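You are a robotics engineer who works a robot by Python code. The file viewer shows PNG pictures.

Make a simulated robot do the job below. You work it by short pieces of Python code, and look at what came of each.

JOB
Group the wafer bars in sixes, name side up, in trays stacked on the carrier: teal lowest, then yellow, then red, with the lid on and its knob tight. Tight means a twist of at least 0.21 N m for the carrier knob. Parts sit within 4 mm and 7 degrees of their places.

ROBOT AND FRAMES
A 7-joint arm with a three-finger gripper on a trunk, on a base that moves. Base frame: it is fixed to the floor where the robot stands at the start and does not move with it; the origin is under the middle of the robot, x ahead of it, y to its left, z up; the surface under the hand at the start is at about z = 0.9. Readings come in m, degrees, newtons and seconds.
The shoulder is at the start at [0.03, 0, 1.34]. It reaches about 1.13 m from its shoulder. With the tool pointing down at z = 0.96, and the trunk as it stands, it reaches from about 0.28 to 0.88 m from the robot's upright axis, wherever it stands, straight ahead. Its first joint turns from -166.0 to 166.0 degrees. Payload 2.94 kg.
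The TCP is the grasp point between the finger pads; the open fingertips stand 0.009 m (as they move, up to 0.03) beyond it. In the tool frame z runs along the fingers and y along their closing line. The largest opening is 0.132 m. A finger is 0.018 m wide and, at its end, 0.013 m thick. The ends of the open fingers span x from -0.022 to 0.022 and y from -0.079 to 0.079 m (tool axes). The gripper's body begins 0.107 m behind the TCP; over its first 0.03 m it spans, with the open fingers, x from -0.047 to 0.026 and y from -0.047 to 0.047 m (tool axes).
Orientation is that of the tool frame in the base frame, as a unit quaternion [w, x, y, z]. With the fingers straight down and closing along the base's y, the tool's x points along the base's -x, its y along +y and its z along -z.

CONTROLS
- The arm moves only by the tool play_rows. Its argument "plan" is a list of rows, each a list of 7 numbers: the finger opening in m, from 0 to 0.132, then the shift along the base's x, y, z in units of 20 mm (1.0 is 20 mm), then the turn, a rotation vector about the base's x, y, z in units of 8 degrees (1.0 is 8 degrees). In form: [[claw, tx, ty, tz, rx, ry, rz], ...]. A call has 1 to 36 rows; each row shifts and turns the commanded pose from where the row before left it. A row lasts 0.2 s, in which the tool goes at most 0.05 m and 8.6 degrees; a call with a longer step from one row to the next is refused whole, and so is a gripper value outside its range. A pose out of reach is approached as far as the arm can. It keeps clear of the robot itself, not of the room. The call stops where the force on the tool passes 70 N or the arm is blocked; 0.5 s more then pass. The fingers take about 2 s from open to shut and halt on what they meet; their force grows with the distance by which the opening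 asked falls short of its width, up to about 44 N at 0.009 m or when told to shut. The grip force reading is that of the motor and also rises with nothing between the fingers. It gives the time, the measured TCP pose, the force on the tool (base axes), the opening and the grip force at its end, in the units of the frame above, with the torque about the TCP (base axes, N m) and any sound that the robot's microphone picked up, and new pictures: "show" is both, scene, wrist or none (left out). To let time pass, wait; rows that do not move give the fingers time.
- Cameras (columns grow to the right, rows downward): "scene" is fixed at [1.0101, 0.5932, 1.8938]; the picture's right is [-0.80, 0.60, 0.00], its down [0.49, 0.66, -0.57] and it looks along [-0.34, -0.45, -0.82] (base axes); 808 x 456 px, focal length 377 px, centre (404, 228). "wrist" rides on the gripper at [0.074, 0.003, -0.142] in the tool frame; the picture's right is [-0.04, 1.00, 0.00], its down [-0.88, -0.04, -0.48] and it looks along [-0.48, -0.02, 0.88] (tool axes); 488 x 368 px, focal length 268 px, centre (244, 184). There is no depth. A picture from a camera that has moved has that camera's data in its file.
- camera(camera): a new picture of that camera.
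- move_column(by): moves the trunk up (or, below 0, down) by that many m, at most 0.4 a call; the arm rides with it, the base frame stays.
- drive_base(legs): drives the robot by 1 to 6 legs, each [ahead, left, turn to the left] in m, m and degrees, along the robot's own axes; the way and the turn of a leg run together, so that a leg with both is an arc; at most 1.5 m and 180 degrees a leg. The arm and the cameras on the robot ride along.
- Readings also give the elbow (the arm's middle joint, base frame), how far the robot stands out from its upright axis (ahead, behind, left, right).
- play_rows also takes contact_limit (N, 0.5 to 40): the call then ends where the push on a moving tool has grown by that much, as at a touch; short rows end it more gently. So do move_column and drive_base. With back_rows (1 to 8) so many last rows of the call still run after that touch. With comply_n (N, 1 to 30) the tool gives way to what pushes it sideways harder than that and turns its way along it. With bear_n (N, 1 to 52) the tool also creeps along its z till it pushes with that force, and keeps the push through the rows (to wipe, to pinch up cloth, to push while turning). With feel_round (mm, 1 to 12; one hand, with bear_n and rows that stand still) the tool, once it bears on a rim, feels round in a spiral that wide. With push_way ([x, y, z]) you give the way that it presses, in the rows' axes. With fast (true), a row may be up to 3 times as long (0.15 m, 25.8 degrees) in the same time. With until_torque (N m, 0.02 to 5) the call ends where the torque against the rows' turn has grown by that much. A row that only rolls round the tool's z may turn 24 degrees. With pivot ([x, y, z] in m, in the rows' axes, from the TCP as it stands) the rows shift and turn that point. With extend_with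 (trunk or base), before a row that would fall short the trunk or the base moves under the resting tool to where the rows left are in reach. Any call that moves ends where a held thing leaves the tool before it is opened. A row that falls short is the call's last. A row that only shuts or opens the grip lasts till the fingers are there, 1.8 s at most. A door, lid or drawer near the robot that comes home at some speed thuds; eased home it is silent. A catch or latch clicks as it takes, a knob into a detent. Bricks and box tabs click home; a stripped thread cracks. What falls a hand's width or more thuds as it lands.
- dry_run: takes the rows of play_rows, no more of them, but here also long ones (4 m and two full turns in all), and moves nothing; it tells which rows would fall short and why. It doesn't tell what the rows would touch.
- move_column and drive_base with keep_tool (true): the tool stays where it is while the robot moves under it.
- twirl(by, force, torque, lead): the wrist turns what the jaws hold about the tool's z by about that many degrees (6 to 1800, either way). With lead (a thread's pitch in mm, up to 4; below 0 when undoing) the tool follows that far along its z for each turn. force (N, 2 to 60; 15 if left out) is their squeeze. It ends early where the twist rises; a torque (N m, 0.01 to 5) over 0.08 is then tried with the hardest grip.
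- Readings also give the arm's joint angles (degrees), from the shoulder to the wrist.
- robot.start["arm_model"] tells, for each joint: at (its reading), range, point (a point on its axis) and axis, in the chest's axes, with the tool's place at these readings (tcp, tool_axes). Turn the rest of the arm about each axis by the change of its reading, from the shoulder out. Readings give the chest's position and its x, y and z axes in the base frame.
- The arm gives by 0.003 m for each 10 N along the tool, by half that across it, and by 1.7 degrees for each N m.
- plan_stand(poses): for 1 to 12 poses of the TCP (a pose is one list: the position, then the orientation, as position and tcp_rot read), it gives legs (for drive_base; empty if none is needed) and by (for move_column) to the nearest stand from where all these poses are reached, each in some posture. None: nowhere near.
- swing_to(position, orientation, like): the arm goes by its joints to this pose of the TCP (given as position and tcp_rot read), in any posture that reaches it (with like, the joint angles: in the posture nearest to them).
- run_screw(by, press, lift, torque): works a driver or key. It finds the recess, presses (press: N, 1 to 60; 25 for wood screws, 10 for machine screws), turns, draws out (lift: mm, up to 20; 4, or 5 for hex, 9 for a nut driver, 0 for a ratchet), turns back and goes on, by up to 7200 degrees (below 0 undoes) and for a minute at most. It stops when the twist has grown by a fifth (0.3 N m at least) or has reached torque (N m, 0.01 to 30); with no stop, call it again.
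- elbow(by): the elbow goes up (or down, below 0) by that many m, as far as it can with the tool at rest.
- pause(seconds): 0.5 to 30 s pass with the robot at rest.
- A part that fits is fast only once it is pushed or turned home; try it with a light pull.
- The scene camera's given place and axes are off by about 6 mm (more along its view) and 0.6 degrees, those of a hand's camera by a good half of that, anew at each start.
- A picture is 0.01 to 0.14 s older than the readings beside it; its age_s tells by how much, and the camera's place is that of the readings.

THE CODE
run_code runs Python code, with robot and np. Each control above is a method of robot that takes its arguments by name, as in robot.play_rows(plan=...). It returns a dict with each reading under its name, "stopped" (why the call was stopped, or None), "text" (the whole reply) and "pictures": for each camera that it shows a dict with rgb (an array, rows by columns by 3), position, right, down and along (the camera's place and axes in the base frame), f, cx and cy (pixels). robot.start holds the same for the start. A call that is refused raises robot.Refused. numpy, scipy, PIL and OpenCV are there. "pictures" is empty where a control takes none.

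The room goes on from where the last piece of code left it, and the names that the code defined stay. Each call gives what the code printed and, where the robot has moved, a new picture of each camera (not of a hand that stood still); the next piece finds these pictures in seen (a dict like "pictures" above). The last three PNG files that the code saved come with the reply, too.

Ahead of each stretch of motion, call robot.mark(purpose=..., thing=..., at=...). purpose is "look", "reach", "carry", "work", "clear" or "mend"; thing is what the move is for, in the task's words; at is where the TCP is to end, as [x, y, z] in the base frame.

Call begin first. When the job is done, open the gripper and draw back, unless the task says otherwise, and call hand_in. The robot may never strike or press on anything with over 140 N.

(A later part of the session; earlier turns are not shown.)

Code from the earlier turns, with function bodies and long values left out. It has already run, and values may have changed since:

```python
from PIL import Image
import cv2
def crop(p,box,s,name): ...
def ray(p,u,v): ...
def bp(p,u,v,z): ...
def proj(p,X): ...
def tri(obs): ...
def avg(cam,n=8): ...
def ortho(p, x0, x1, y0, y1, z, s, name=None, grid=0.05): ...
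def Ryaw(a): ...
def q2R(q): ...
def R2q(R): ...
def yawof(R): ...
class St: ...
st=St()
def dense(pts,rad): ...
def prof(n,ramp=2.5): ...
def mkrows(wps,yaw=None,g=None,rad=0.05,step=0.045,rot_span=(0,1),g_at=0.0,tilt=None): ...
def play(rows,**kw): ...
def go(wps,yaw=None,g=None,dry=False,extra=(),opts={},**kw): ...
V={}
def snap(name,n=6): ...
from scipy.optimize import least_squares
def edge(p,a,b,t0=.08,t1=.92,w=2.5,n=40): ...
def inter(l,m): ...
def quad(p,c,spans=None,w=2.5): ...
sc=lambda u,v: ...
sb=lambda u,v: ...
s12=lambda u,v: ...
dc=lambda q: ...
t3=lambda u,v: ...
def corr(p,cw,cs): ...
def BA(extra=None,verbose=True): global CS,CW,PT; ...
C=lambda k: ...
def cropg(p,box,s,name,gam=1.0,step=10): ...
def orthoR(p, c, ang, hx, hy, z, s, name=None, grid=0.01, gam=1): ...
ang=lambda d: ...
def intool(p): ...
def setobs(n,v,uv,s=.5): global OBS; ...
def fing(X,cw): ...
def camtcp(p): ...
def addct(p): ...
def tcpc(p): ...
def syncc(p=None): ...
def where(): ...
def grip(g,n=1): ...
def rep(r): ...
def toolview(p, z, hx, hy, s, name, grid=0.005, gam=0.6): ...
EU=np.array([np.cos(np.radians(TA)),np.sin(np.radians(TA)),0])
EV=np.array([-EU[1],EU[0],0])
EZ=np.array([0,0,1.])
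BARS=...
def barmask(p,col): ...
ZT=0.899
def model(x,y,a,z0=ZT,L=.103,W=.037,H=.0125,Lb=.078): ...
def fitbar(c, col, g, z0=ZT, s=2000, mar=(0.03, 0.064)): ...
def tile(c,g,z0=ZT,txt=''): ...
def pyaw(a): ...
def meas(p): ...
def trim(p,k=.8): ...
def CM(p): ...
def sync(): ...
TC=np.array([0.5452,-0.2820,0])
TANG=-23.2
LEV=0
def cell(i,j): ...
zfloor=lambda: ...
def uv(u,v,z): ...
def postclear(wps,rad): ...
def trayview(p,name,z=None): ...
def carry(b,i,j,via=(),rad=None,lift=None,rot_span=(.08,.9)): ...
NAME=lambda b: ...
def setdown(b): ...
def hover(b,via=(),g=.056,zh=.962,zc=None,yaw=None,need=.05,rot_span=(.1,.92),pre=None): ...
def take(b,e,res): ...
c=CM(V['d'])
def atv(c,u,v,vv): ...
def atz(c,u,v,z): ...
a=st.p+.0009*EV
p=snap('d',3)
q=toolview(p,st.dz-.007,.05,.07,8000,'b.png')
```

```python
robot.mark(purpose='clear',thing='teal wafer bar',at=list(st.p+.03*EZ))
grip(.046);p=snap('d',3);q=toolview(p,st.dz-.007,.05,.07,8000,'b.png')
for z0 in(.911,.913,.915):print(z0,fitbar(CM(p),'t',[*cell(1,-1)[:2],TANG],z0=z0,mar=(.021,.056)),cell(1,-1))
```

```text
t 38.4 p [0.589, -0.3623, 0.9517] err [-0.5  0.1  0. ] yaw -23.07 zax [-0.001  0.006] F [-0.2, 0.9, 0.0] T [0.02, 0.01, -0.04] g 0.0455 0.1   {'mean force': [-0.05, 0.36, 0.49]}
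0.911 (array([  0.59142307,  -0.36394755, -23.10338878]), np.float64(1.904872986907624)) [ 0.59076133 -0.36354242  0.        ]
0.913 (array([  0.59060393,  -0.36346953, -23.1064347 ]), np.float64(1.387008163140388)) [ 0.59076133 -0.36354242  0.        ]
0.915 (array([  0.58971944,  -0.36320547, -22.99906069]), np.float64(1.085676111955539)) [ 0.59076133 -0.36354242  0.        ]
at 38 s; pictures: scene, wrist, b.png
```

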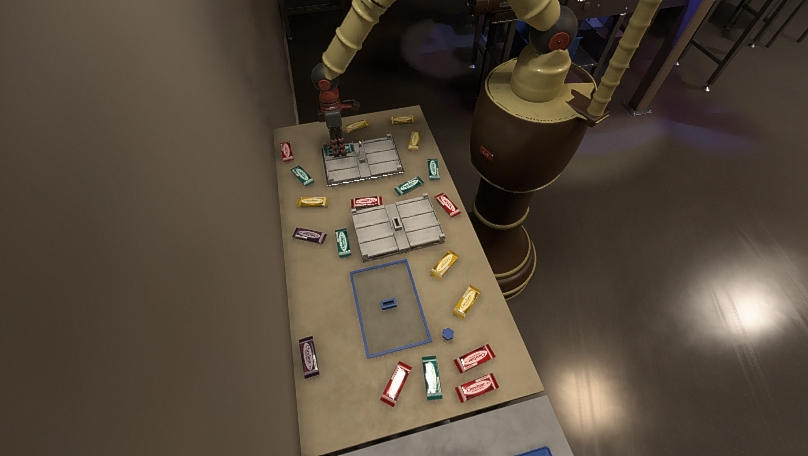

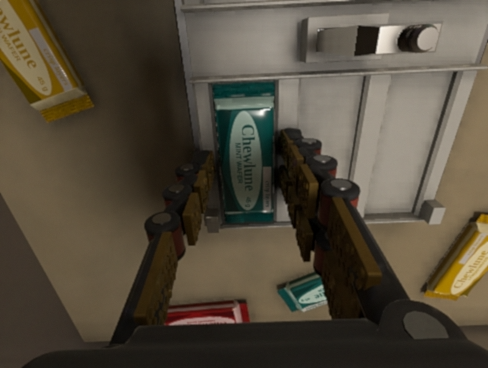

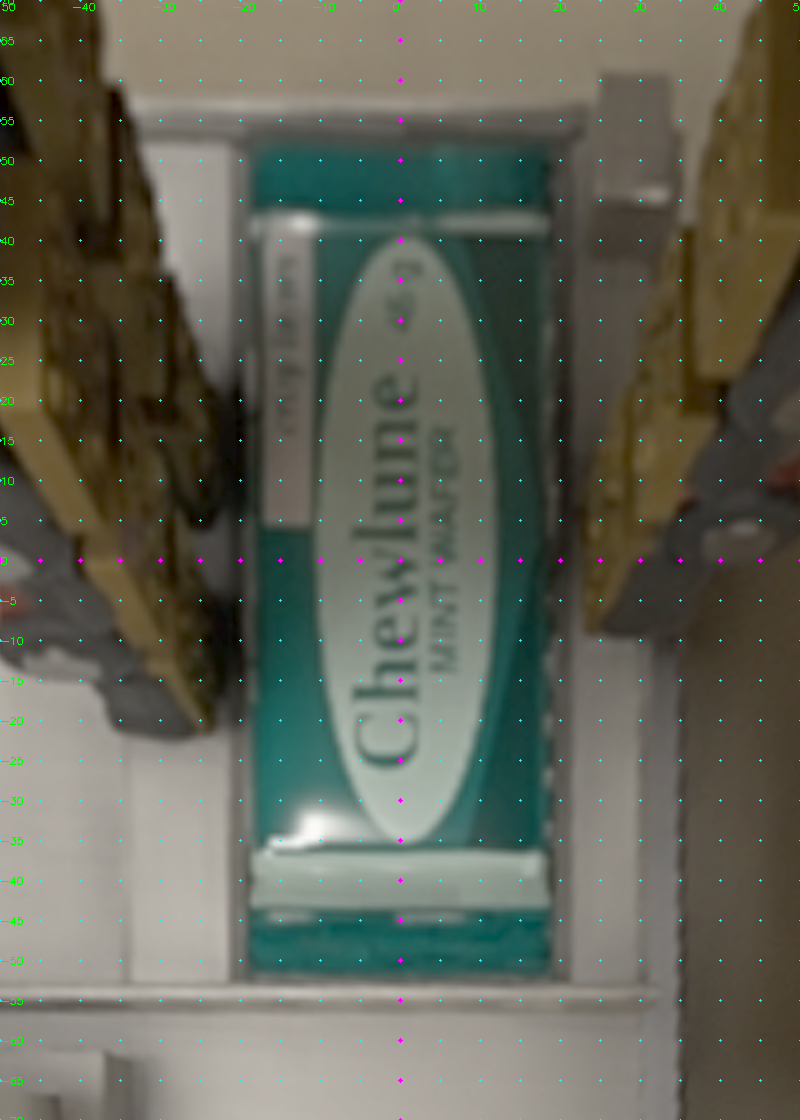

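```python
ZG=.9355;PITCH=.021;ZP=.9523
zfloor=lambda:0.913+PITCH*LEV
def carry(b,i,j,via=(),lift=None,rot_span=(.08,.9),need=.064):
    c=cell(i,j);zp=ZP+PITCH*LEV;zc=lift or zp+.04
    yaw=TANG;R=Ryaw(yaw);c=c-R@np.array([-st.off[1],-st.off[0],0]);st.place=np.array([c[0],c[1],zp]);st.pyaw=yaw
    robot.mark(purpose='carry',thing=NAME(b),at=list(st.place))
    up=st.p[2]<zc-.01
    wps=([[*st.p[:2],zc]] if up else [])+[[w[0],w[1],zc] for w in via]+[[c[0],c[1],min(zc,zp+.05)],[c[0],c[1],zp+.014]]
    rad=([.03] if up else [])+[.06]*len(via)+[.02]
    pc=postclear(wps,rad);assert pc>need,pc
    r=go(wps,yaw=yaw,rad=rad,rot_span=rot_span,step=.04)
    p=snap('p',3);trayview(p,'a.png');q=toolview(p,st.dz-.007,.05,.07,6000,None);print('in hand',fitbar(q,b[0],[0,0,90],z0=-st.dz,mar=(.0195,.056)))
    return r
def trayview(p,name,z=None):
    c=CM(p);s=2;im=cv2.resize((255*(p['rgb']/255.)**.7).astype(np.uint8),None,fx=s,fy=s,interpolation=cv2.INTER_CUBIC)
    eu=np.array([np.cos(np.radians(TANG)),np.sin(np.radians(TANG)),0]);ev=np.array([-eu[1],eu[0],0])
    for i in(-1,1):
        for j in(-1,0,1):
            Q=[cell(i,j)+a*.0535*eu+b*.0205*ev+zfloor()*EZ for a,b in((-1,-1),(1,-1),(1,1),(-1,1))]
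            if min((np.array(Q)-c['position'])@c['along'])>.02: cv2.polylines(im,[np.round(proj(c,Q)*s).astype(np.int32)],True,(255,0,255),1)
    Image.fromarray(im[:640]).save(name)
def setdown(b):
    trim(V['p'])
    r=go([st.place+.008*EZ,st.place],yaw=st.pyaw,step=.006,rad=.004,opts=dict(contact_limit=4))
    assert r['position'][2]<st.place[2]+.0025,'stopped high'
    robot.mark(purpose='clear',thing=NAME(b),at=list(st.place+.04*EZ))
    grip(.046);p=snap('d',3);toolview(p,st.dz-.006,.04,.065,4000,'b.png',grid=0)
def take(b,e,res):
    assert res<1.3 and np.linalg.norm(e[:2]-st.p[:2])<.008,'check the bar'
    trim(V['g']);yaw=e[2]+180*round((st.yaw-e[2])/180)
    r=go([[e[0],e[1],st.p[2]-.012],[e[0],e[1],ZG]],yaw=yaw,step=.012,rad=.008);assert abs(r['ft_force'][2])<3,'touched'
    r=grip(.0348);assert r['grip_force']>4 and .035<r['grip_width']<.04,'bad grip'
    p=snap('h',3);a,R=meas(p);st.dz=a[2]-ZT;q=toolview(p,st.dz-.007,.05,.07,4000,None);o,res=fitbar(q,b[0],[0,0,90],z0=-st.dz,mar=(.0195,.06));print('held',np.round(o,4),res,round(st.dz,4))
    assert res<1.3 and abs(o[1])<.005,'check the hold'
    st.off=np.array([0,o[1],90.])
TC=np.array([0.5450,-0.2818,0])
e,res=hover('t1');take('t1',e,res);carry('t1',1,0);
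```

```text
t 41.2 p [0.7541, -0.3469, 0.962] err [0.9 0.4 0. ] yaw -86.92 zax [-0.006 -0.   ] F [-0.2, 0.2, -0.1] T [0.02, 0.0, 0.02] g 0.0556 0.1   {}
fit [  0.75311121  -0.34556936 -86.52671111] 1.500264986466983 [-1.00e-04  1.70e-03  4.19e-01]
Traceback (most recent call last):
  File "code33", line 38, in <module>
    e,res=hover('t1');take('t1',e,res);carry('t1',1,0);
                      ~~~~^^^^^^^^^^^^
  File "code33", line 30, in take
    assert res<1.3 and np.linalg.norm(e[:2]-st.p[:2])<.008,'check the bar'
           ^^^^^^^^^^^^^^^^^^^^^^^^^^^^^^^^^^^^^^^^^^^^^^^
AssertionError: check the bar
at 41 s; pictures: scene, wrist
```

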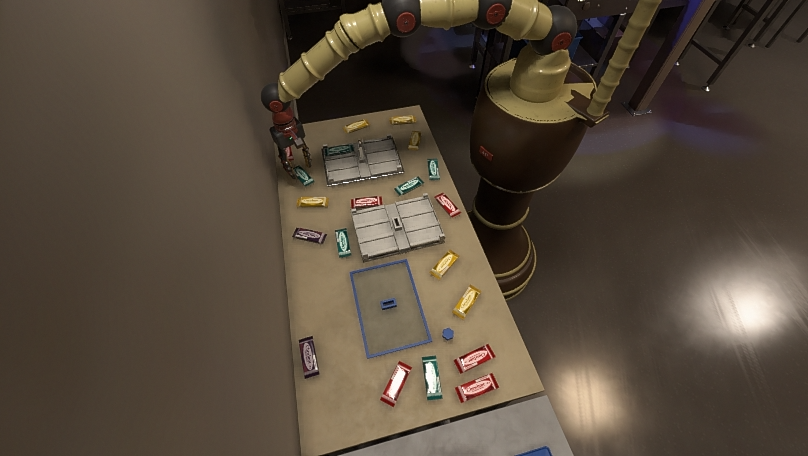

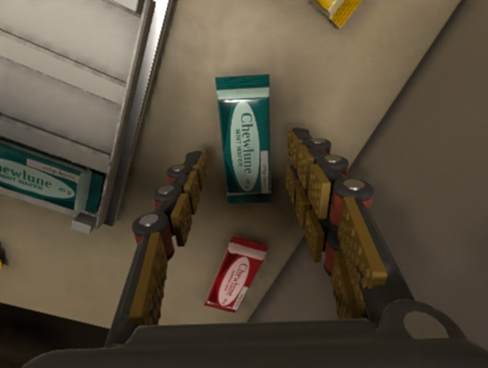

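```python
print([np.round([bp(C('w0'),*px,0)@EU,bp(C('w0'),*px,0)@EV],3) for px in((0,69),(158,123))],[np.round(bp(C('s'),*px,0)@EU,3) for px in((298,120),(289,40))],bp(C('s'),290,350,.899)@EU)
def barmask(p,col):
    im=cv2.GaussianBlur(p['rgb'].astype(np.float32),(0,0),.5)+1;R,G,B=im[...,0],im[...,1],im[...,2]
    if col=='t': m=(G/R>1.04)&(G-R>5)
    if col=='r': m=(R/G>1.7)&(R>35)&(G/B<1.6)|((R/G>2.3)&(R>35))
    if col=='y': m=(B/R<.42)&(R>60)&(R/G<1.6)
    m=m.astype(np.uint8);n,lab,stt,_=cv2.connectedComponentsWithStats(cv2.morphologyEx(m,cv2.MORPH_OPEN,np.ones((3,3),np.uint8)))
    return np.isin(lab,[i for i in range(1,n) if stt[i,4]>120])
e,res=fitbar(CM(V['g']),'t',BARS['t1'],mar=(.024,.062));print(e,res)
im=orthoR(CM(V['g']),e[:2],e[2]-90,.035,.065,ZT+.007,3000,None,0)
Image.fromarray(np.hstack([tile(CM(V['g']),e),np.repeat(barmask({'rgb':im},'t')[...,None]*np.uint8(255),3,2)])).save('a.png')
```

```text
[array([ 0.926, -1.246]), array([ 0.921, -0.506])] [np.float64(0.935), np.float64(0.924)] 0.9158067865939686
[  0.75308058  -0.34556348 -86.59313205] 2.1154350622349334
at 41 s; pictures: a.png
```

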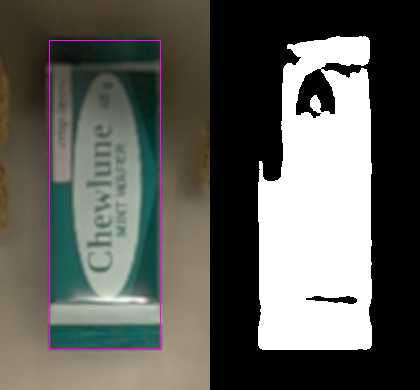

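```python
from scipy.spatial import ConvexHull
def barmask(p,col):
    im=cv2.GaussianBlur(p['rgb'].astype(np.float32),(0,0),.5)+1;R,G,B=im[...,0],im[...,1],im[...,2]
    if col=='t': m=(G/R>1.02)&(G>18)
    if col=='r': m=(R/G>1.5)&(R>30)&(G/B<1.6)|((R/G>2.3)&(R>30))
    if col=='y': m=(B/R<.45)&(R>50)&(R/G<1.7)
    m=m.astype(np.uint8);n,lab,stt,_=cv2.connectedComponentsWithStats(cv2.morphologyEx(m,cv2.MORPH_OPEN,np.ones((3,3),np.uint8)))
    return np.isin(lab,[i for i in range(1,n) if stt[i,4]>100])
def fitbar(c,col,g,z0=ZT,s=2000,mar=(.03,.064)):
    g=np.array(g,float);zf=z0+.007
    for it in range(2):
        im=orthoR(c,g[:2],g[2]-90,mar[0],mar[1],zf,s,None,0)
        r,cc=np.nonzero(barmask({'rgb':im},col))
        if len(r)<300: return None,99
        e2=np.array([np.cos(np.radians(g[2])),np.sin(np.radians(g[2]))]);e1=np.array([e2[1],-e2[0]])
        Q=g[:2]+np.outer((cc+.5)/s-mar[0],e1)+np.outer(mar[1]-(r+.5)/s,e2)
        h=cv2.convexHull((Q*1000).astype(np.float32))[:,0].astype(float);h=np.vstack([h,h[:1]]);d=np.r_[0,np.cumsum(np.linalg.norm(np.diff(h,axis=0),axis=1))]
        t=np.linspace(0,d[-1],80,endpoint=False);B=np.stack([np.interp(t,d,h[:,k]) for k in(0,1)],1);g0=g.copy()
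        def f(x):
            M=model(g0[0]+x[0]/1000,g0[1]+x[1]/1000,g0[2]+x[2],z0);o=c['position'];M=(o+(M-o)*((zf-o[2])/(M[:,2]-o[2]))[:,None])[:,:2]*1000
            E=ConvexHull(M).equations;return (B@E[:,:2].T+E[:,2]).max(1)
        o=least_squares(f,[0,0,0],loss='soft_l1',f_scale=.7);o=least_squares(f,o.x,loss='cauchy',f_scale=.8);g=g0+o.x*[.001,.001,1]
    return g,float(np.percentile(abs(o.fun),70))
e,res=fitbar(CM(V['g']),'t',BARS['t1'],mar=(.024,.062));print(e,res)
S3=avg('scene',6);S3['hp']=meas(V['g'])
take('t1',e,res);carry('t1',1,0);
```

```text
[  0.75313229  -0.34558945 -86.50107422] 0.1785142538644152
t 42.3 p [0.7524, -0.3453, 0.935] err [-0.7  0.3 -0.5] yaw -86.44 zax [-0.001 -0.001] F [0.4, 0.3, -0.6] T [0.03, -0.02, 0.01] g 0.0556 0.0   {}
t 43.3 p [0.7522, -0.3452, 0.9349] err [-0.9  0.4 -0.6] yaw -86.44 zax [-0.003 -0.   ] F [-0.2, -0.2, 0.3] T [-0.01, -0.03, 0.04] g 0.037 9.0   {'mean force': [-0.03, 0.13, -0.23]}
held [1.00000e-04 6.00000e-04 8.97325e+01] 0.355741978287689 0.0361
t 46.4 p [0.6121, -0.3107, 0.9665] err [-0.4  0.   0.2] yaw -23.18 zax [-0.003  0.005] F [0.9, -0.6, -0.5] T [0.02, -0.02, 0.01] g 0.037 8.5   {}
in hand (array([-7.53030092e-05,  5.46513740e-04,  9.00073615e+01]), 0.4675077812502302)
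at 46 s; pictures: scene, wrist, a.png
```

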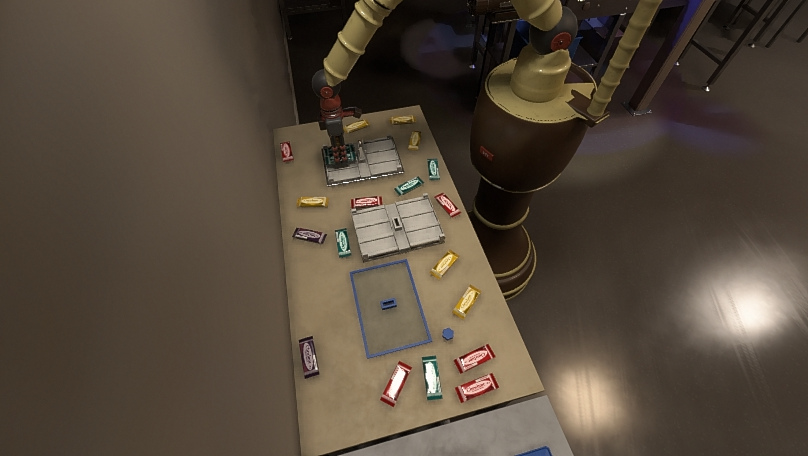

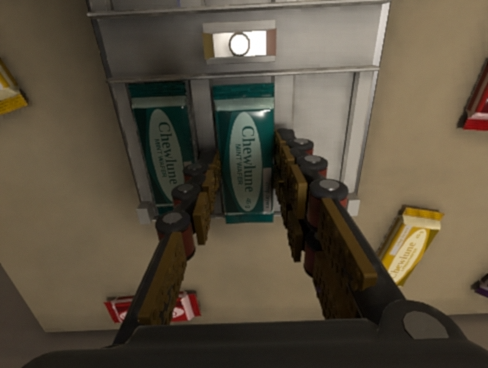

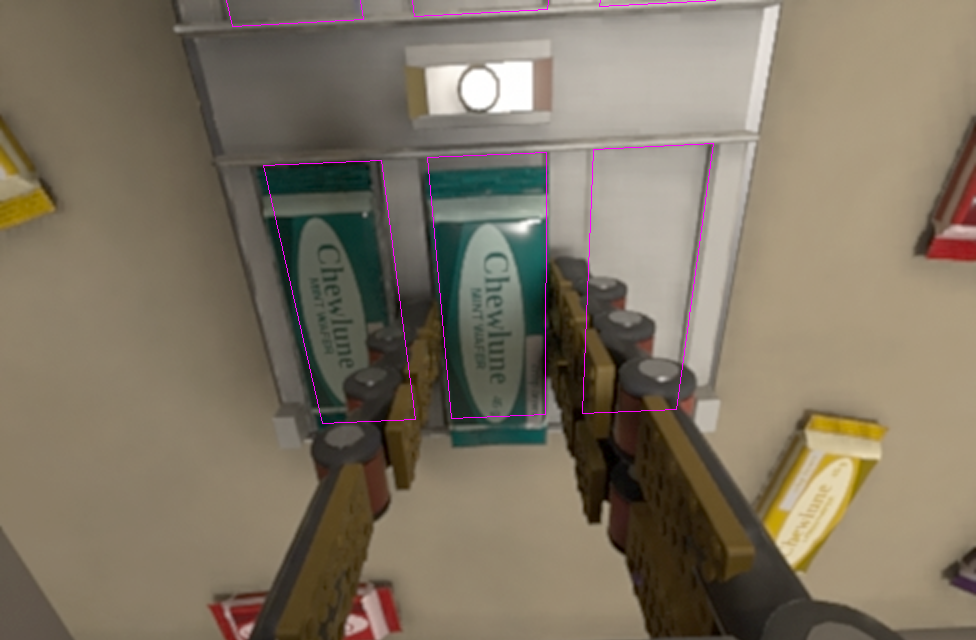

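```python
setdown('t1')
e,res=hover('t5',g=.047,zc=1.005,zh=.982)
toolview(V['g'],st.r['position'][2]-.935,.09,.12,4000,'a.png',grid=.01);
```

```text
t 47.5 p [0.613, -0.3099, 0.9531] err [0.5 0.8 0.8] yaw -23.32 zax [ 0.002 -0.   ] F [0.0, -0.9, 0.0] T [0.02, -0.01, 0.0] g 0.037 8.2   {}
t 48.2 p [0.6128, -0.31, 0.953] err [0.3 0.7 0.7] yaw -23.32 zax [ 0.002 -0.   ] F [0.2, 0.5, 0.3] T [0.01, -0.01, -0.03] g 0.0457 0.1   {'mean force': [-0.18, -0.15, -0.23]}
t 52.8 p [0.7867, -0.0218, 0.9811] err [ 1.4 -0.6 -0.9] yaw 66.75 zax [-0.003  0.008] F [-1.1, -0.2, 0.5] T [0.02, -0.01, -0.01] g 0.0457 0.0   {}
fit [ 7.85932570e-01 -2.10598746e-02  6.68170649e+01] 0.4273712103144618 [6.000e-04 2.000e-04 2.992e-01]
at 53 s; pictures: scene, wrist, b.png, a.png
```

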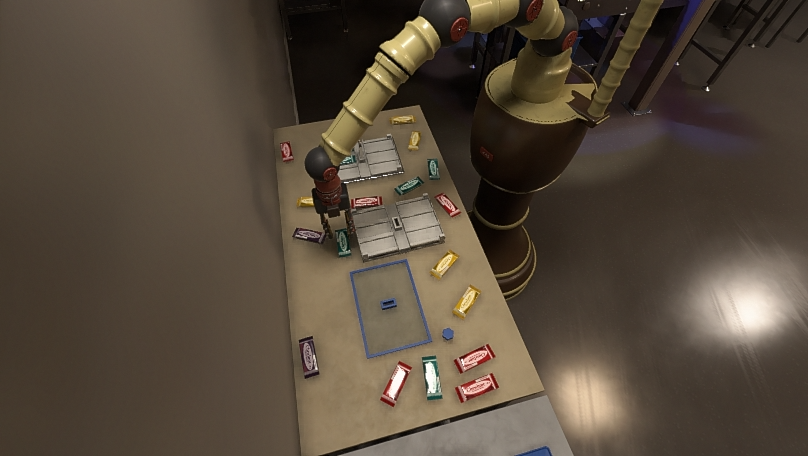

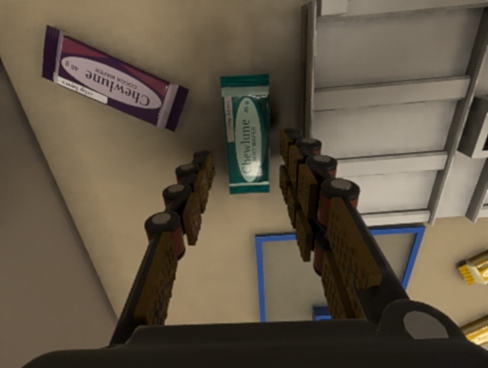

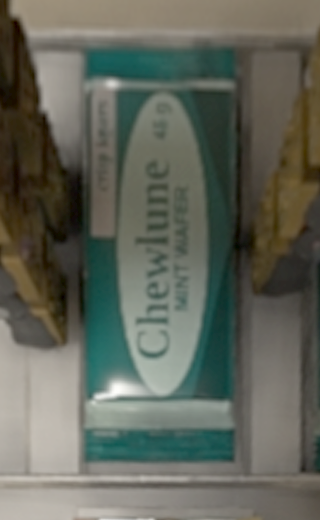

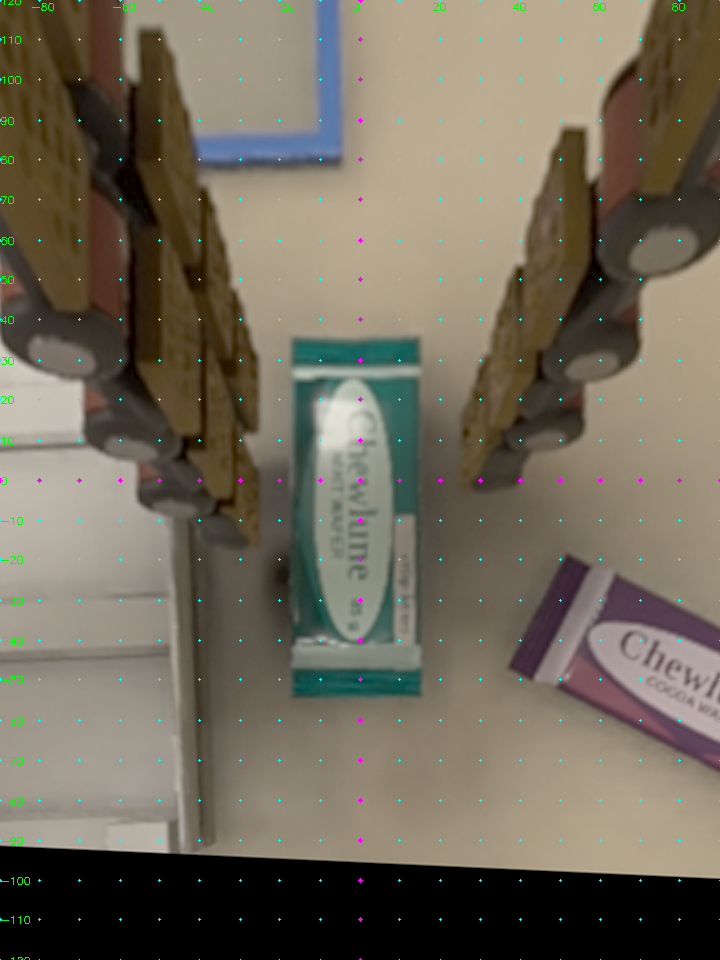

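```python
def take(b,e,res,shift=np.zeros(3),guard=False):
    assert res<1.0 and np.linalg.norm(e[:2]-st.p[:2])<.008,'check the bar'
    trim(V['g']);yaw=e[2]+180*round((st.yaw-e[2])/180);xy=e[:2]+shift[:2]
    r=go([[*xy,st.p[2]-.012],[*xy,ZG]],yaw=yaw,step=.012,rad=.008,rot_span=(0,.6),opts=dict(contact_limit=3.5) if guard else {});assert abs(r['ft_force'][2])<3 and r['position'][2]<ZG+.0022,'touched'
    close(b)
def close(b):
    r=grip(.0348);assert r['grip_force']>4 and .035<r['grip_width']<.04,'bad grip'
    p=snap('h',3);a,R=meas(p);st.dz=a[2]-ZT;q=toolview(p,st.dz-.007,.05,.07,4000,None);o,res=fitbar(q,b[0],[0,0,90],z0=-st.dz,mar=(.0195,.06));print('held',np.round(o,4),res,round(st.dz,4))
    assert res<1.2 and abs(o[1])<.005,'check the hold'
    st.off=np.array([0,o[1],90.])
V['t5g']=V['g']
take('t5',e,res,shift=.002*EU,guard=True);carry('t5',1,1,lift=1.01,rot_span=(.2,.92));
```

```text
t 55.8 p [0.786, -0.0216, 0.9364] err [-1.8  0.2  0.9] yaw 66.74 zax [0.002 0.001] F [-0.2, -0.3, -0.3] T [0.0, 0.03, 0.02] g 0.0457 0.1   {}
t 56.5 p [0.7861, -0.0211, 0.9366] err [-1.7  0.7  1.1] yaw 66.74 zax [ 0.003 -0.001] F [-0.2, 0.1, 1.2] T [-0.04, -0.01, 0.03] g 0.0368 8.8   {'mean force': [0.0, -0.11, 0.15]}
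held [-1.0000e-04  2.0000e-04  9.0031e+01] 0.3713515988304213 0.0371
t 61.4 p [0.6347, -0.2574, 0.9673] err [-0.6  1.1  1. ] yaw -22.96 zax [-0.004  0.003] F [-0.9, -0.3, 0.1] T [0.01, 0.0, 0.0] g 0.0368 8.7   {}
in hand (array([-7.07380416e-05,  1.45140722e-04,  8.99748108e+01]), 0.3488315754777048)
at 61 s; pictures: scene, wrist, a.png
```

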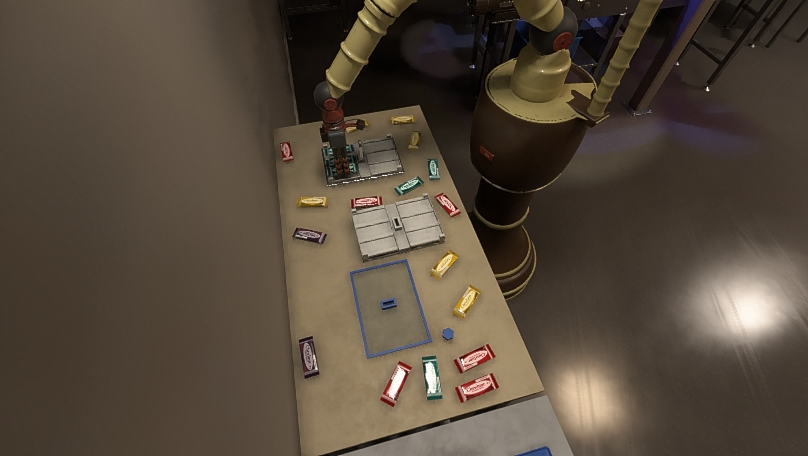

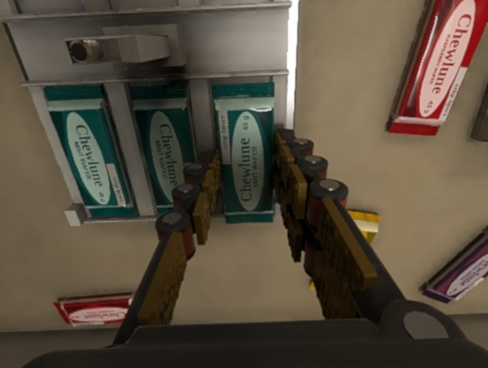

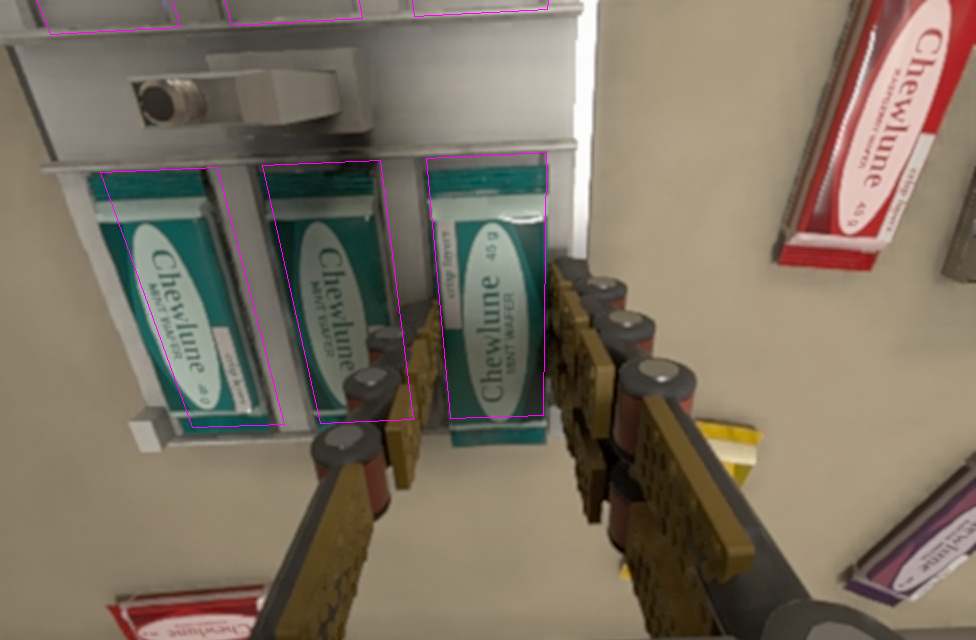

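```python
setdown('t5')
e,res=hover('t4',via=[uv(.03,.11,0)],need=.065);take('t4',e,res);carry('t4',-1,-1);
```

```text
t 62.6 p [0.6345, -0.2597, 0.9518] err [-0.8 -1.2 -0.5] yaw -23.32 zax [ 0.003 -0.005] F [-0.4, 0.0, 0.5] T [-0.01, 0.0, -0.01] g 0.0368 8.5   {}
t 63.4 p [0.6357, -0.2587, 0.9524] err [ 0.4 -0.2  0.1] yaw -23.32 zax [ 0.001 -0.004] F [-0.9, 0.2, -0.5] T [-0.03, 0.02, 0.02] g 0.0457 0.0   {'mean force': [-0.22, -0.38, -0.2]}
t 66.4 p [0.4815, -0.0822, 0.9629] err [1.5 0.9 0.9] yaw -2.86 zax [-0.002 -0.002] F [0.5, -0.3, -0.1] T [0.0, 0.03, 0.0] g 0.0552 0.1   {}
fit [ 0.4808041  -0.08262271 -2.61609185] 0.31079341157675405 [ 0.0008  0.0004 -0.1392]
t 67.4 p [0.4796, -0.0836, 0.9342] err [-1.2 -1.  -1.3] yaw -2.86 zax [-0.002 -0.002] F [0.4, 0.9, 0.2] T [0.0, -0.02, 0.01] g 0.0552 0.1   {}
t 68.4 p [0.4807, -0.0834, 0.9349] err [-0.1 -0.8 -0.6] yaw -2.86 zax [-0.002 -0.002] F [-0.3, 0.3, 0.2] T [-0.01, 0.01, 0.02] g 0.0369 8.6   {'mean force': [0.06, 0.04, 0.01]}
held [ 0.00000e+00 -5.00000e-04  9.00228e+01] 0.3839625726325349 0.0358
t 71.4 p [0.4538, -0.3054, 0.9654] err [-1.2 -0.2 -0.9] yaw -23.07 zax [-0.003 -0.004] F [-0.4, -0.1, -0.4] T [-0.01, 0.0, -0.01] g 0.0369 8.4   {}
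in hand (array([-6.56244462e-05,  3.03753808e-04,  8.99824998e+01]), 0.36770924972091734)
at 71 s; pictures: scene, wrist, b.png, a.png
```

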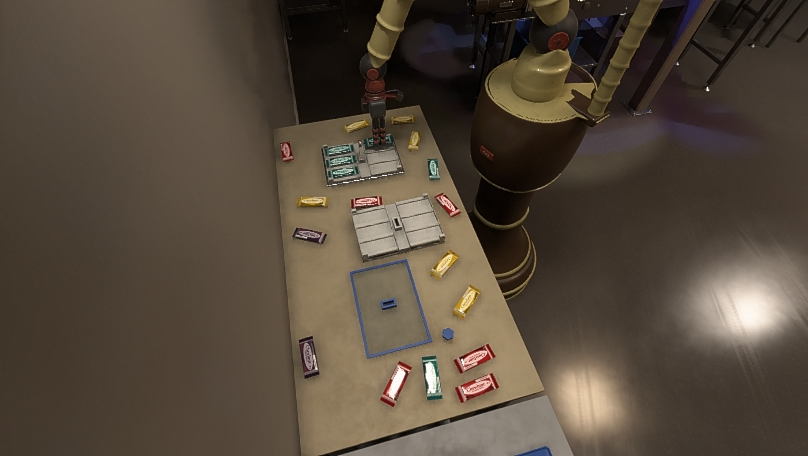

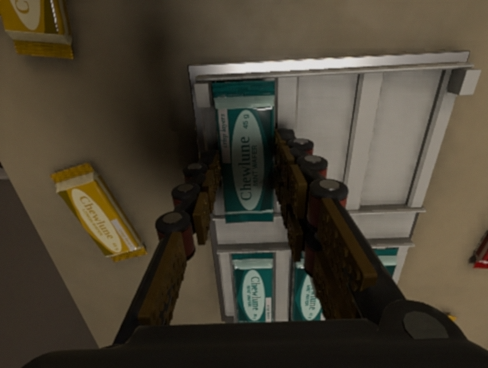

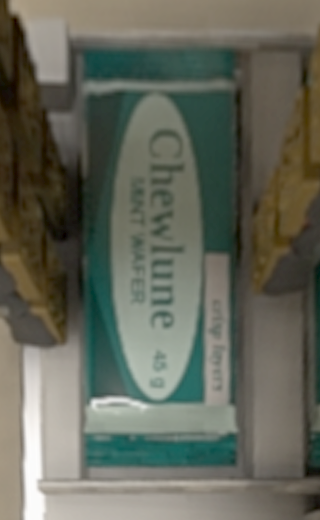

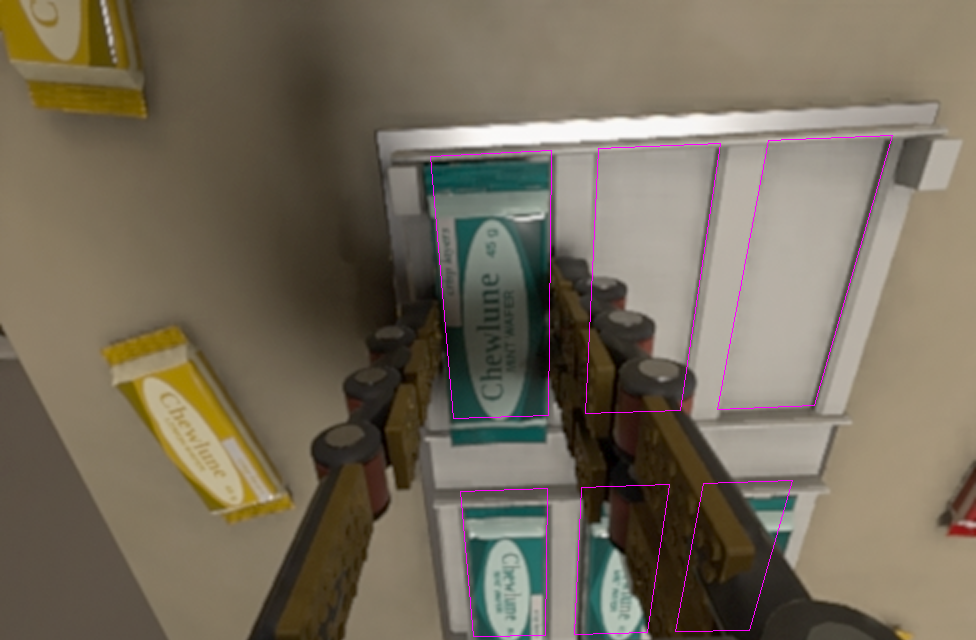

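```python
toolview(V['h'],st.dz-.007,.04,.07,6000,'b.png');toolview(V['p'],st.dz-.007,.04,.07,6000,'c.png');
```

```text
at 71 s; pictures: b.png, c.png
```

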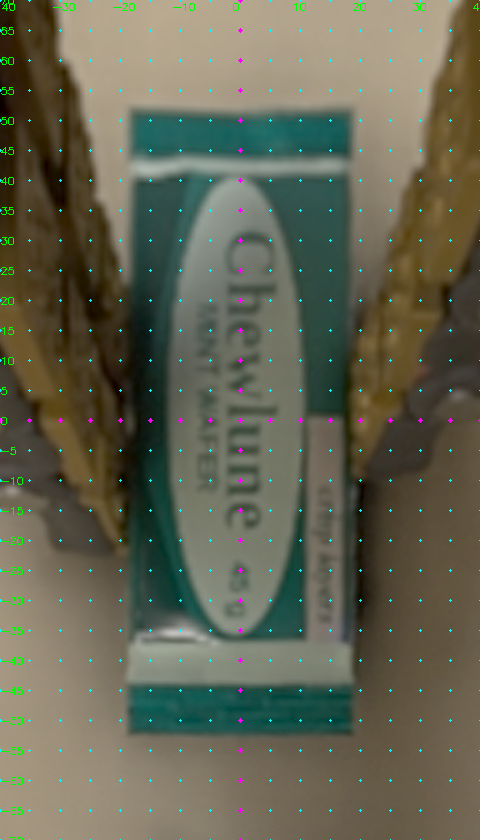

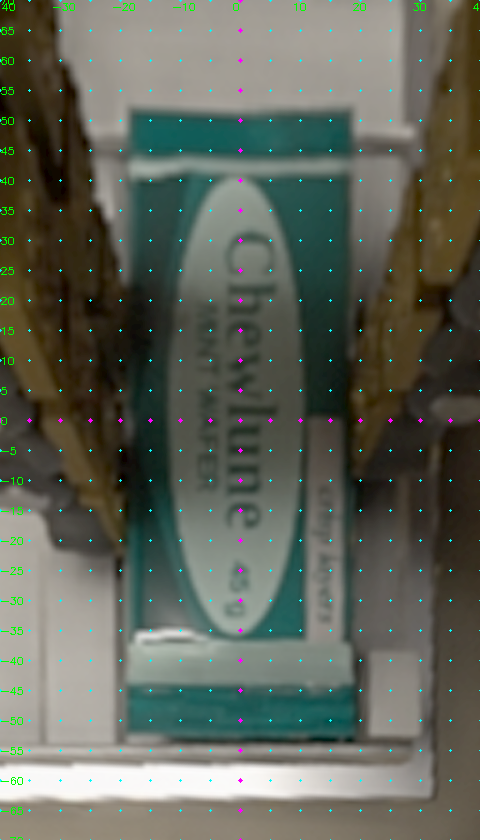

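```python
setdown('t4')
e,res=hover('t3',need=.065);take('t3',e,res);carry('t3',-1,0);
```

```text
t 72.5 p [0.4546, -0.3055, 0.9524] err [-0.4 -0.3  0.1] yaw -23.07 zax [-0.003 -0.004] F [-0.4, 0.0, -1.3] T [-0.02, 0.01, -0.02] g 0.0369 7.9   {}
t 73.3 p [0.4547, -0.3058, 0.9528] err [-0.3 -0.6  0.5] yaw -23.20 zax [0.003 0.005] F [-0.4, 0.5, -0.4] T [-0.01, 0.05, -0.03] g 0.0454 0.0   {'mean force': [-0.12, -0.04, -0.16]}
t 77.4 p [0.3627, -0.0963, 0.9612] err [ 0.5 -0.6 -0.8] yaw 55.54 zax [-0.001  0.002] F [0.2, -0.9, 0.6] T [0.02, -0.02, -0.03] g 0.0558 0.0   {}
fit [ 0.36293436 -0.09404086 56.0240106 ] 0.4382434705091157 [0.0007 0.0017 0.4009]
t 78.6 p [0.3627, -0.0937, 0.9354] err [-0.2  0.3 -0.1] yaw 55.95 zax [-0.001  0.002] F [-0.3, -0.2, -0.5] T [-0.02, 0.02, -0.01] g 0.0558 0.0   {}
t 79.3 p [0.3632, -0.0937, 0.9355] err [0.3 0.3 0. ] yaw 56.21 zax [-0.004 -0.   ] F [-0.3, 0.3, -0.1] T [0.03, -0.04, 0.03] g 0.0368 8.7   {'mean force': [0.23, 0.11, 0.08]}
held [3.00000e-04 3.00000e-04 9.00107e+01] 0.2969777943170275 0.0368
t 83.6 p [0.476, -0.2531, 0.9683] err [-0.8 -0.6  2. ] yaw -23.32 zax [ 0.004 -0.001] F [-0.1, -0.6, -1.1] T [-0.01, -0.01, 0.02] g 0.0368 8.4   {}
in hand (array([-6.58948010e-05, -2.02054884e-03,  8.99480129e+01]), 0.37134056864885306)
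at 84 s; pictures: scene, wrist, b.png, a.png
```

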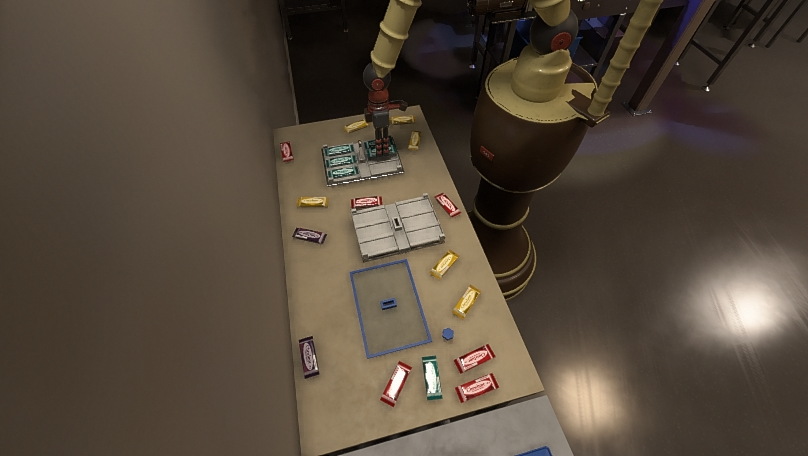

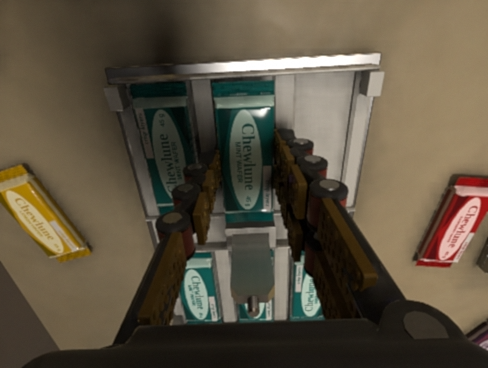

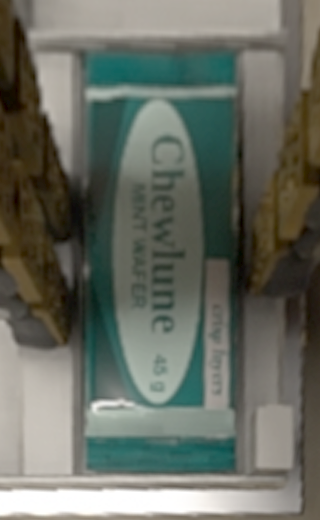

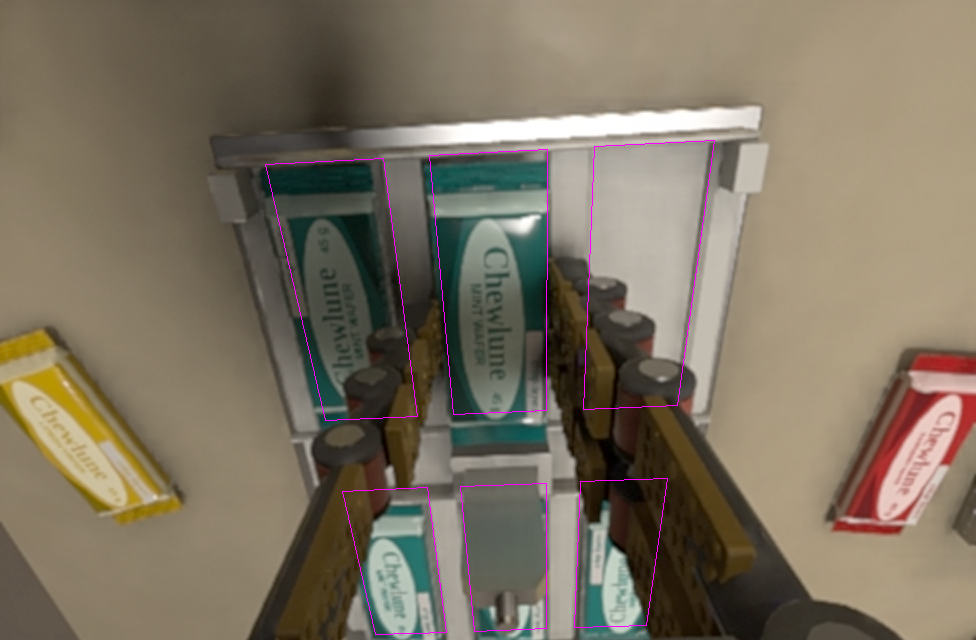

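```python
toolview(V['h'],st.dz-.007,.04,.07,6000,'b.png');toolview(V['p'],st.dz-.007,.04,.07,6000,'c.png');
def slip():
    out=[]
    for r0,r1 in((100,135),(185,215)):
        a=V['h']['rgb'][r0:r1,232:262].astype(np.float32).mean(2);b=V['p']['rgb'][r0-6:r1+6,226:268].astype(np.float32).mean(2)
        f=lambda x:cv2.resize(x,None,fx=4,fy=4,interpolation=cv2.INTER_CUBIC)
        m=cv2.matchTemplate(f(b),f(a),cv2.TM_CCOEFF_NORMED);_,mx,_,loc=cv2.minMaxLoc(m);out.append((loc[0]/4-6,loc[1]/4-6,round(mx,2)))
    return out
print(slip())
```

```text
[(-0.25, 0.0, 0.36), (0.25, 0.0, 0.92)]
at 84 s; pictures: b.png, c.png
```

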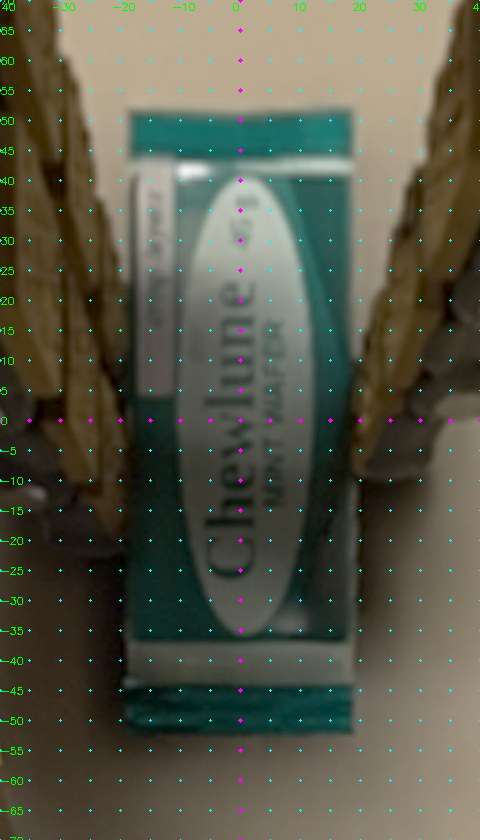

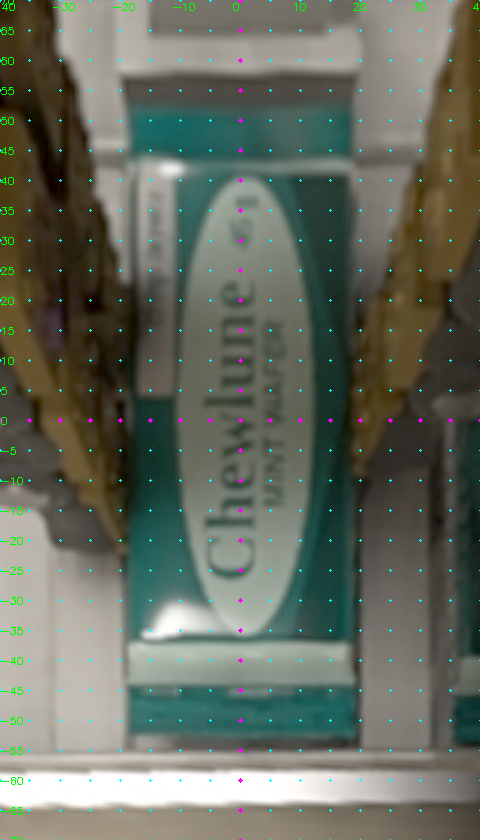

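```python
def slip():
    out=[]
    hp=lambda x:x-cv2.GaussianBlur(x,(0,0),2)
    A=hp(np.log(V['h']['rgb'].astype(np.float32)[...,0]+15));B=hp(np.log(V['p']['rgb'].astype(np.float32)[...,0]+15))
    for r0,r1 in((95,150),(170,215)):
        f=lambda x:cv2.resize(x,None,fx=4,fy=4,interpolation=cv2.INTER_CUBIC)
        m=cv2.matchTemplate(f(B[r0-6:r1+6,224:268]),f(A[r0:r1,230:262]),cv2.TM_CCOEFF_NORMED);_,mx,_,loc=cv2.minMaxLoc(m);out.append((loc[0]/4-6,loc[1]/4-6,round(mx,2)))
    return out
def carry(b,i,j,via=(),lift=None,rot_span=(.08,.9),need=.064):
    c=cell(i,j);zp=ZP+PITCH*LEV;zc=lift or zp+.04
    yaw=TANG;R=Ryaw(yaw);c=c-R@np.array([-st.off[1],-st.off[0],0]);st.place=np.array([c[0],c[1],zp]);st.pyaw=yaw
    robot.mark(purpose='carry',thing=NAME(b),at=list(st.place))
    up=st.p[2]<zc-.01
    wps=([[*st.p[:2],zc]] if up else [])+[[w[0],w[1],zc] for w in via]+[[c[0],c[1],min(zc,zp+.05)],[c[0],c[1],zp+.014]]
    rad=([.03] if up else [])+[.06]*len(via)+[.02]
    pc=postclear(wps,rad);assert pc>need,pc
    r=go(wps,yaw=yaw,rad=rad,rot_span=rot_span,step=.045)
    p=snap('p',3);trayview(p,'a.png');print('slip px',slip())
    return r
setdown('t3')
go([[*st.p[:2],1.0]],step=.025)
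robot.mark(purpose='reach',thing='teal wafer bar',at=[*BARS['t6'][:2],ZG])
r=robot.drive_base(legs=[[0.082,0.204,0]]);print(r['text']);st.r=r
```

```text
t 85.0 p [0.4766, -0.2528, 0.9526] err [-0.2 -0.3  0.3] yaw -23.32 zax [ 0.004 -0.001] F [1.9, 0.3, -0.1] T [-0.03, 0.02, 0.0] g 0.0368 8.7   {}
t 86.4 p [0.4754, -0.2527, 0.9516] err [-1.4 -0.2 -0.7] yaw -23.43 zax [0.002 0.002] F [-0.6, 0.7, 3.1] T [-0.02, 0.07, -0.04] g 0.0455 0.0   {'mean force': [0.51, 0.21, 1.27]}
t 87.3 p [0.4778, -0.2511, 1.0007] err [1.  1.4 0.7] yaw -23.43 zax [0.006 0.001] F [-0.6, -0.2, -0.1] T [0.05, 0.04, -0.01] g 0.0455 0.0   {}
time: 89.1
position: [0.5581, -0.0492, 0.9989]
tcp_rot: [0.001, 0.201, 0.98, 0.0]
ft_force: [0.0, -1.0, 0.3]
torque: [-0.01, -0.05, 0.01]
grip_width: 0.0455
grip_force: 0.1
joint angles: [29.6, 21.2, 38.2, 95.6, 0.1, 24.7, -6.3]
elbow: [0.3701, 0.057, 1.6255]
trunk travel left (down, up): [-0.404, 0.136]
robot x, y, heading: [0.0802, 0.2052, 0.3]
stands out: [0.54, 0.297, 0.27, 0.316]
chest position: [0.0873, 0.2003, 1.3389]
chest axes: [[1.0, 0.0024, -0.0036], [-0.0023, 1.0, 0.0033], [0.0036, -0.0033, 1.0]]
at 89 s; pictures: scene, wrist, b.png
```

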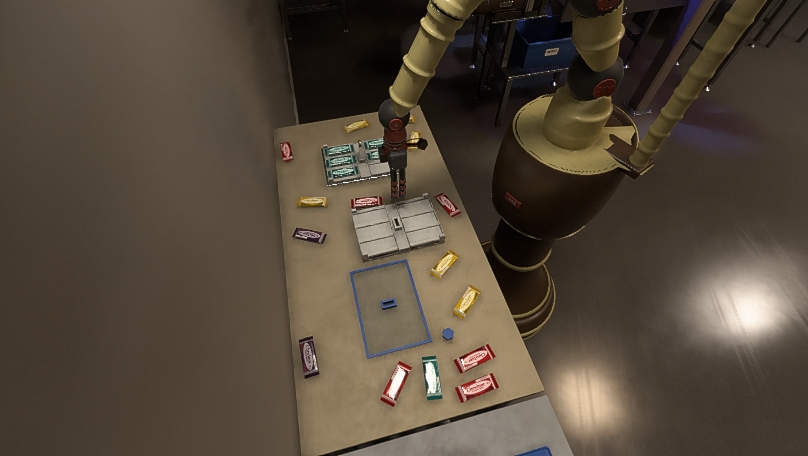

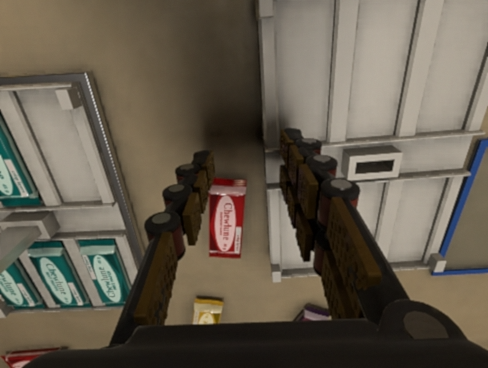

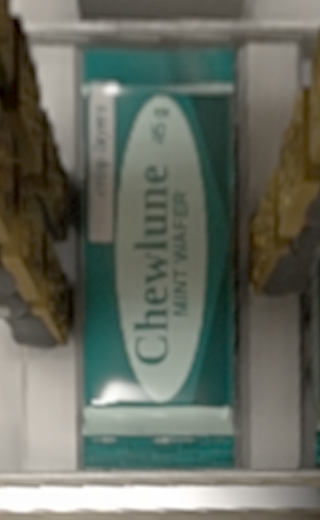

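```python
def resync(name='x'):
    p=snap(name,4);addct(p);a,R=meas(p);st.p=a;st.R=R;y=yawof(R);st.yaw=y+360*round((st.yaw-y)/360);return p
p=resync('afterdrive');trayview(p,'c.png')
print(fitbar(CM(p),'r',BARS['r2'],mar=(.024,.062)),BARS['r2'])
e,res=hover('t6',pre=[],zc=1.0,rot_span=(0,.95));V['t6g']=V['g'];take('t6',e,res);carry('t6',-1,1,lift=1.008);
```

```text
(array([  0.637695  ,  -0.1108878 , -29.33997311]), 0.561251533292932) [  0.63719233  -0.11192845 -29.888564  ]
t 93.9 p [0.8151, 0.4572, 0.9613] err [-2.2  3.  -0.7] yaw 58.82 zax [ 0.001 -0.002] F [0.0, -0.2, -1.2] T [0.0, 0.0, 0.03] g 0.0555 0.0   {}
fit [ 0.81652863  0.45582711 59.51453433] 0.2949438265764627 [-0.0008  0.0016  0.4772]
t 95.1 p [0.8175, 0.4559, 0.9361] err [1.  0.1 0.6] yaw 59.33 zax [-0.001 -0.003] F [-0.1, 0.2, 0.4] T [-0.04, 0.0, -0.01] g 0.0555 0.1   {}
t 96.0 p [0.817, 0.4559, 0.9368] err [0.5 0.1 1.3] yaw 59.33 zax [-0.002 -0.004] F [-0.5, 0.0, -0.3] T [-0.04, 0.01, -0.01] g 0.0367 8.9   {'mean force': [-0.14, 0.16, 0.06]}
held [ 1.00000e-04 -1.00000e-03  8.99014e+01] 0.4260709951898187 0.0375
t 101.3 p [0.5037, -0.2003, 0.9663] err [3.3 0.3 0. ] yaw -23.32 zax [-0.004  0.001] F [-0.9, -0.1, -0.1] T [-0.01, 0.02, -0.03] g 0.0367 8.4   {}
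slip px [(-0.25, 0.5, 0.64), (0.0, 0.0, 0.79)]
at 101 s; pictures: scene, wrist, c.png, a.png
```

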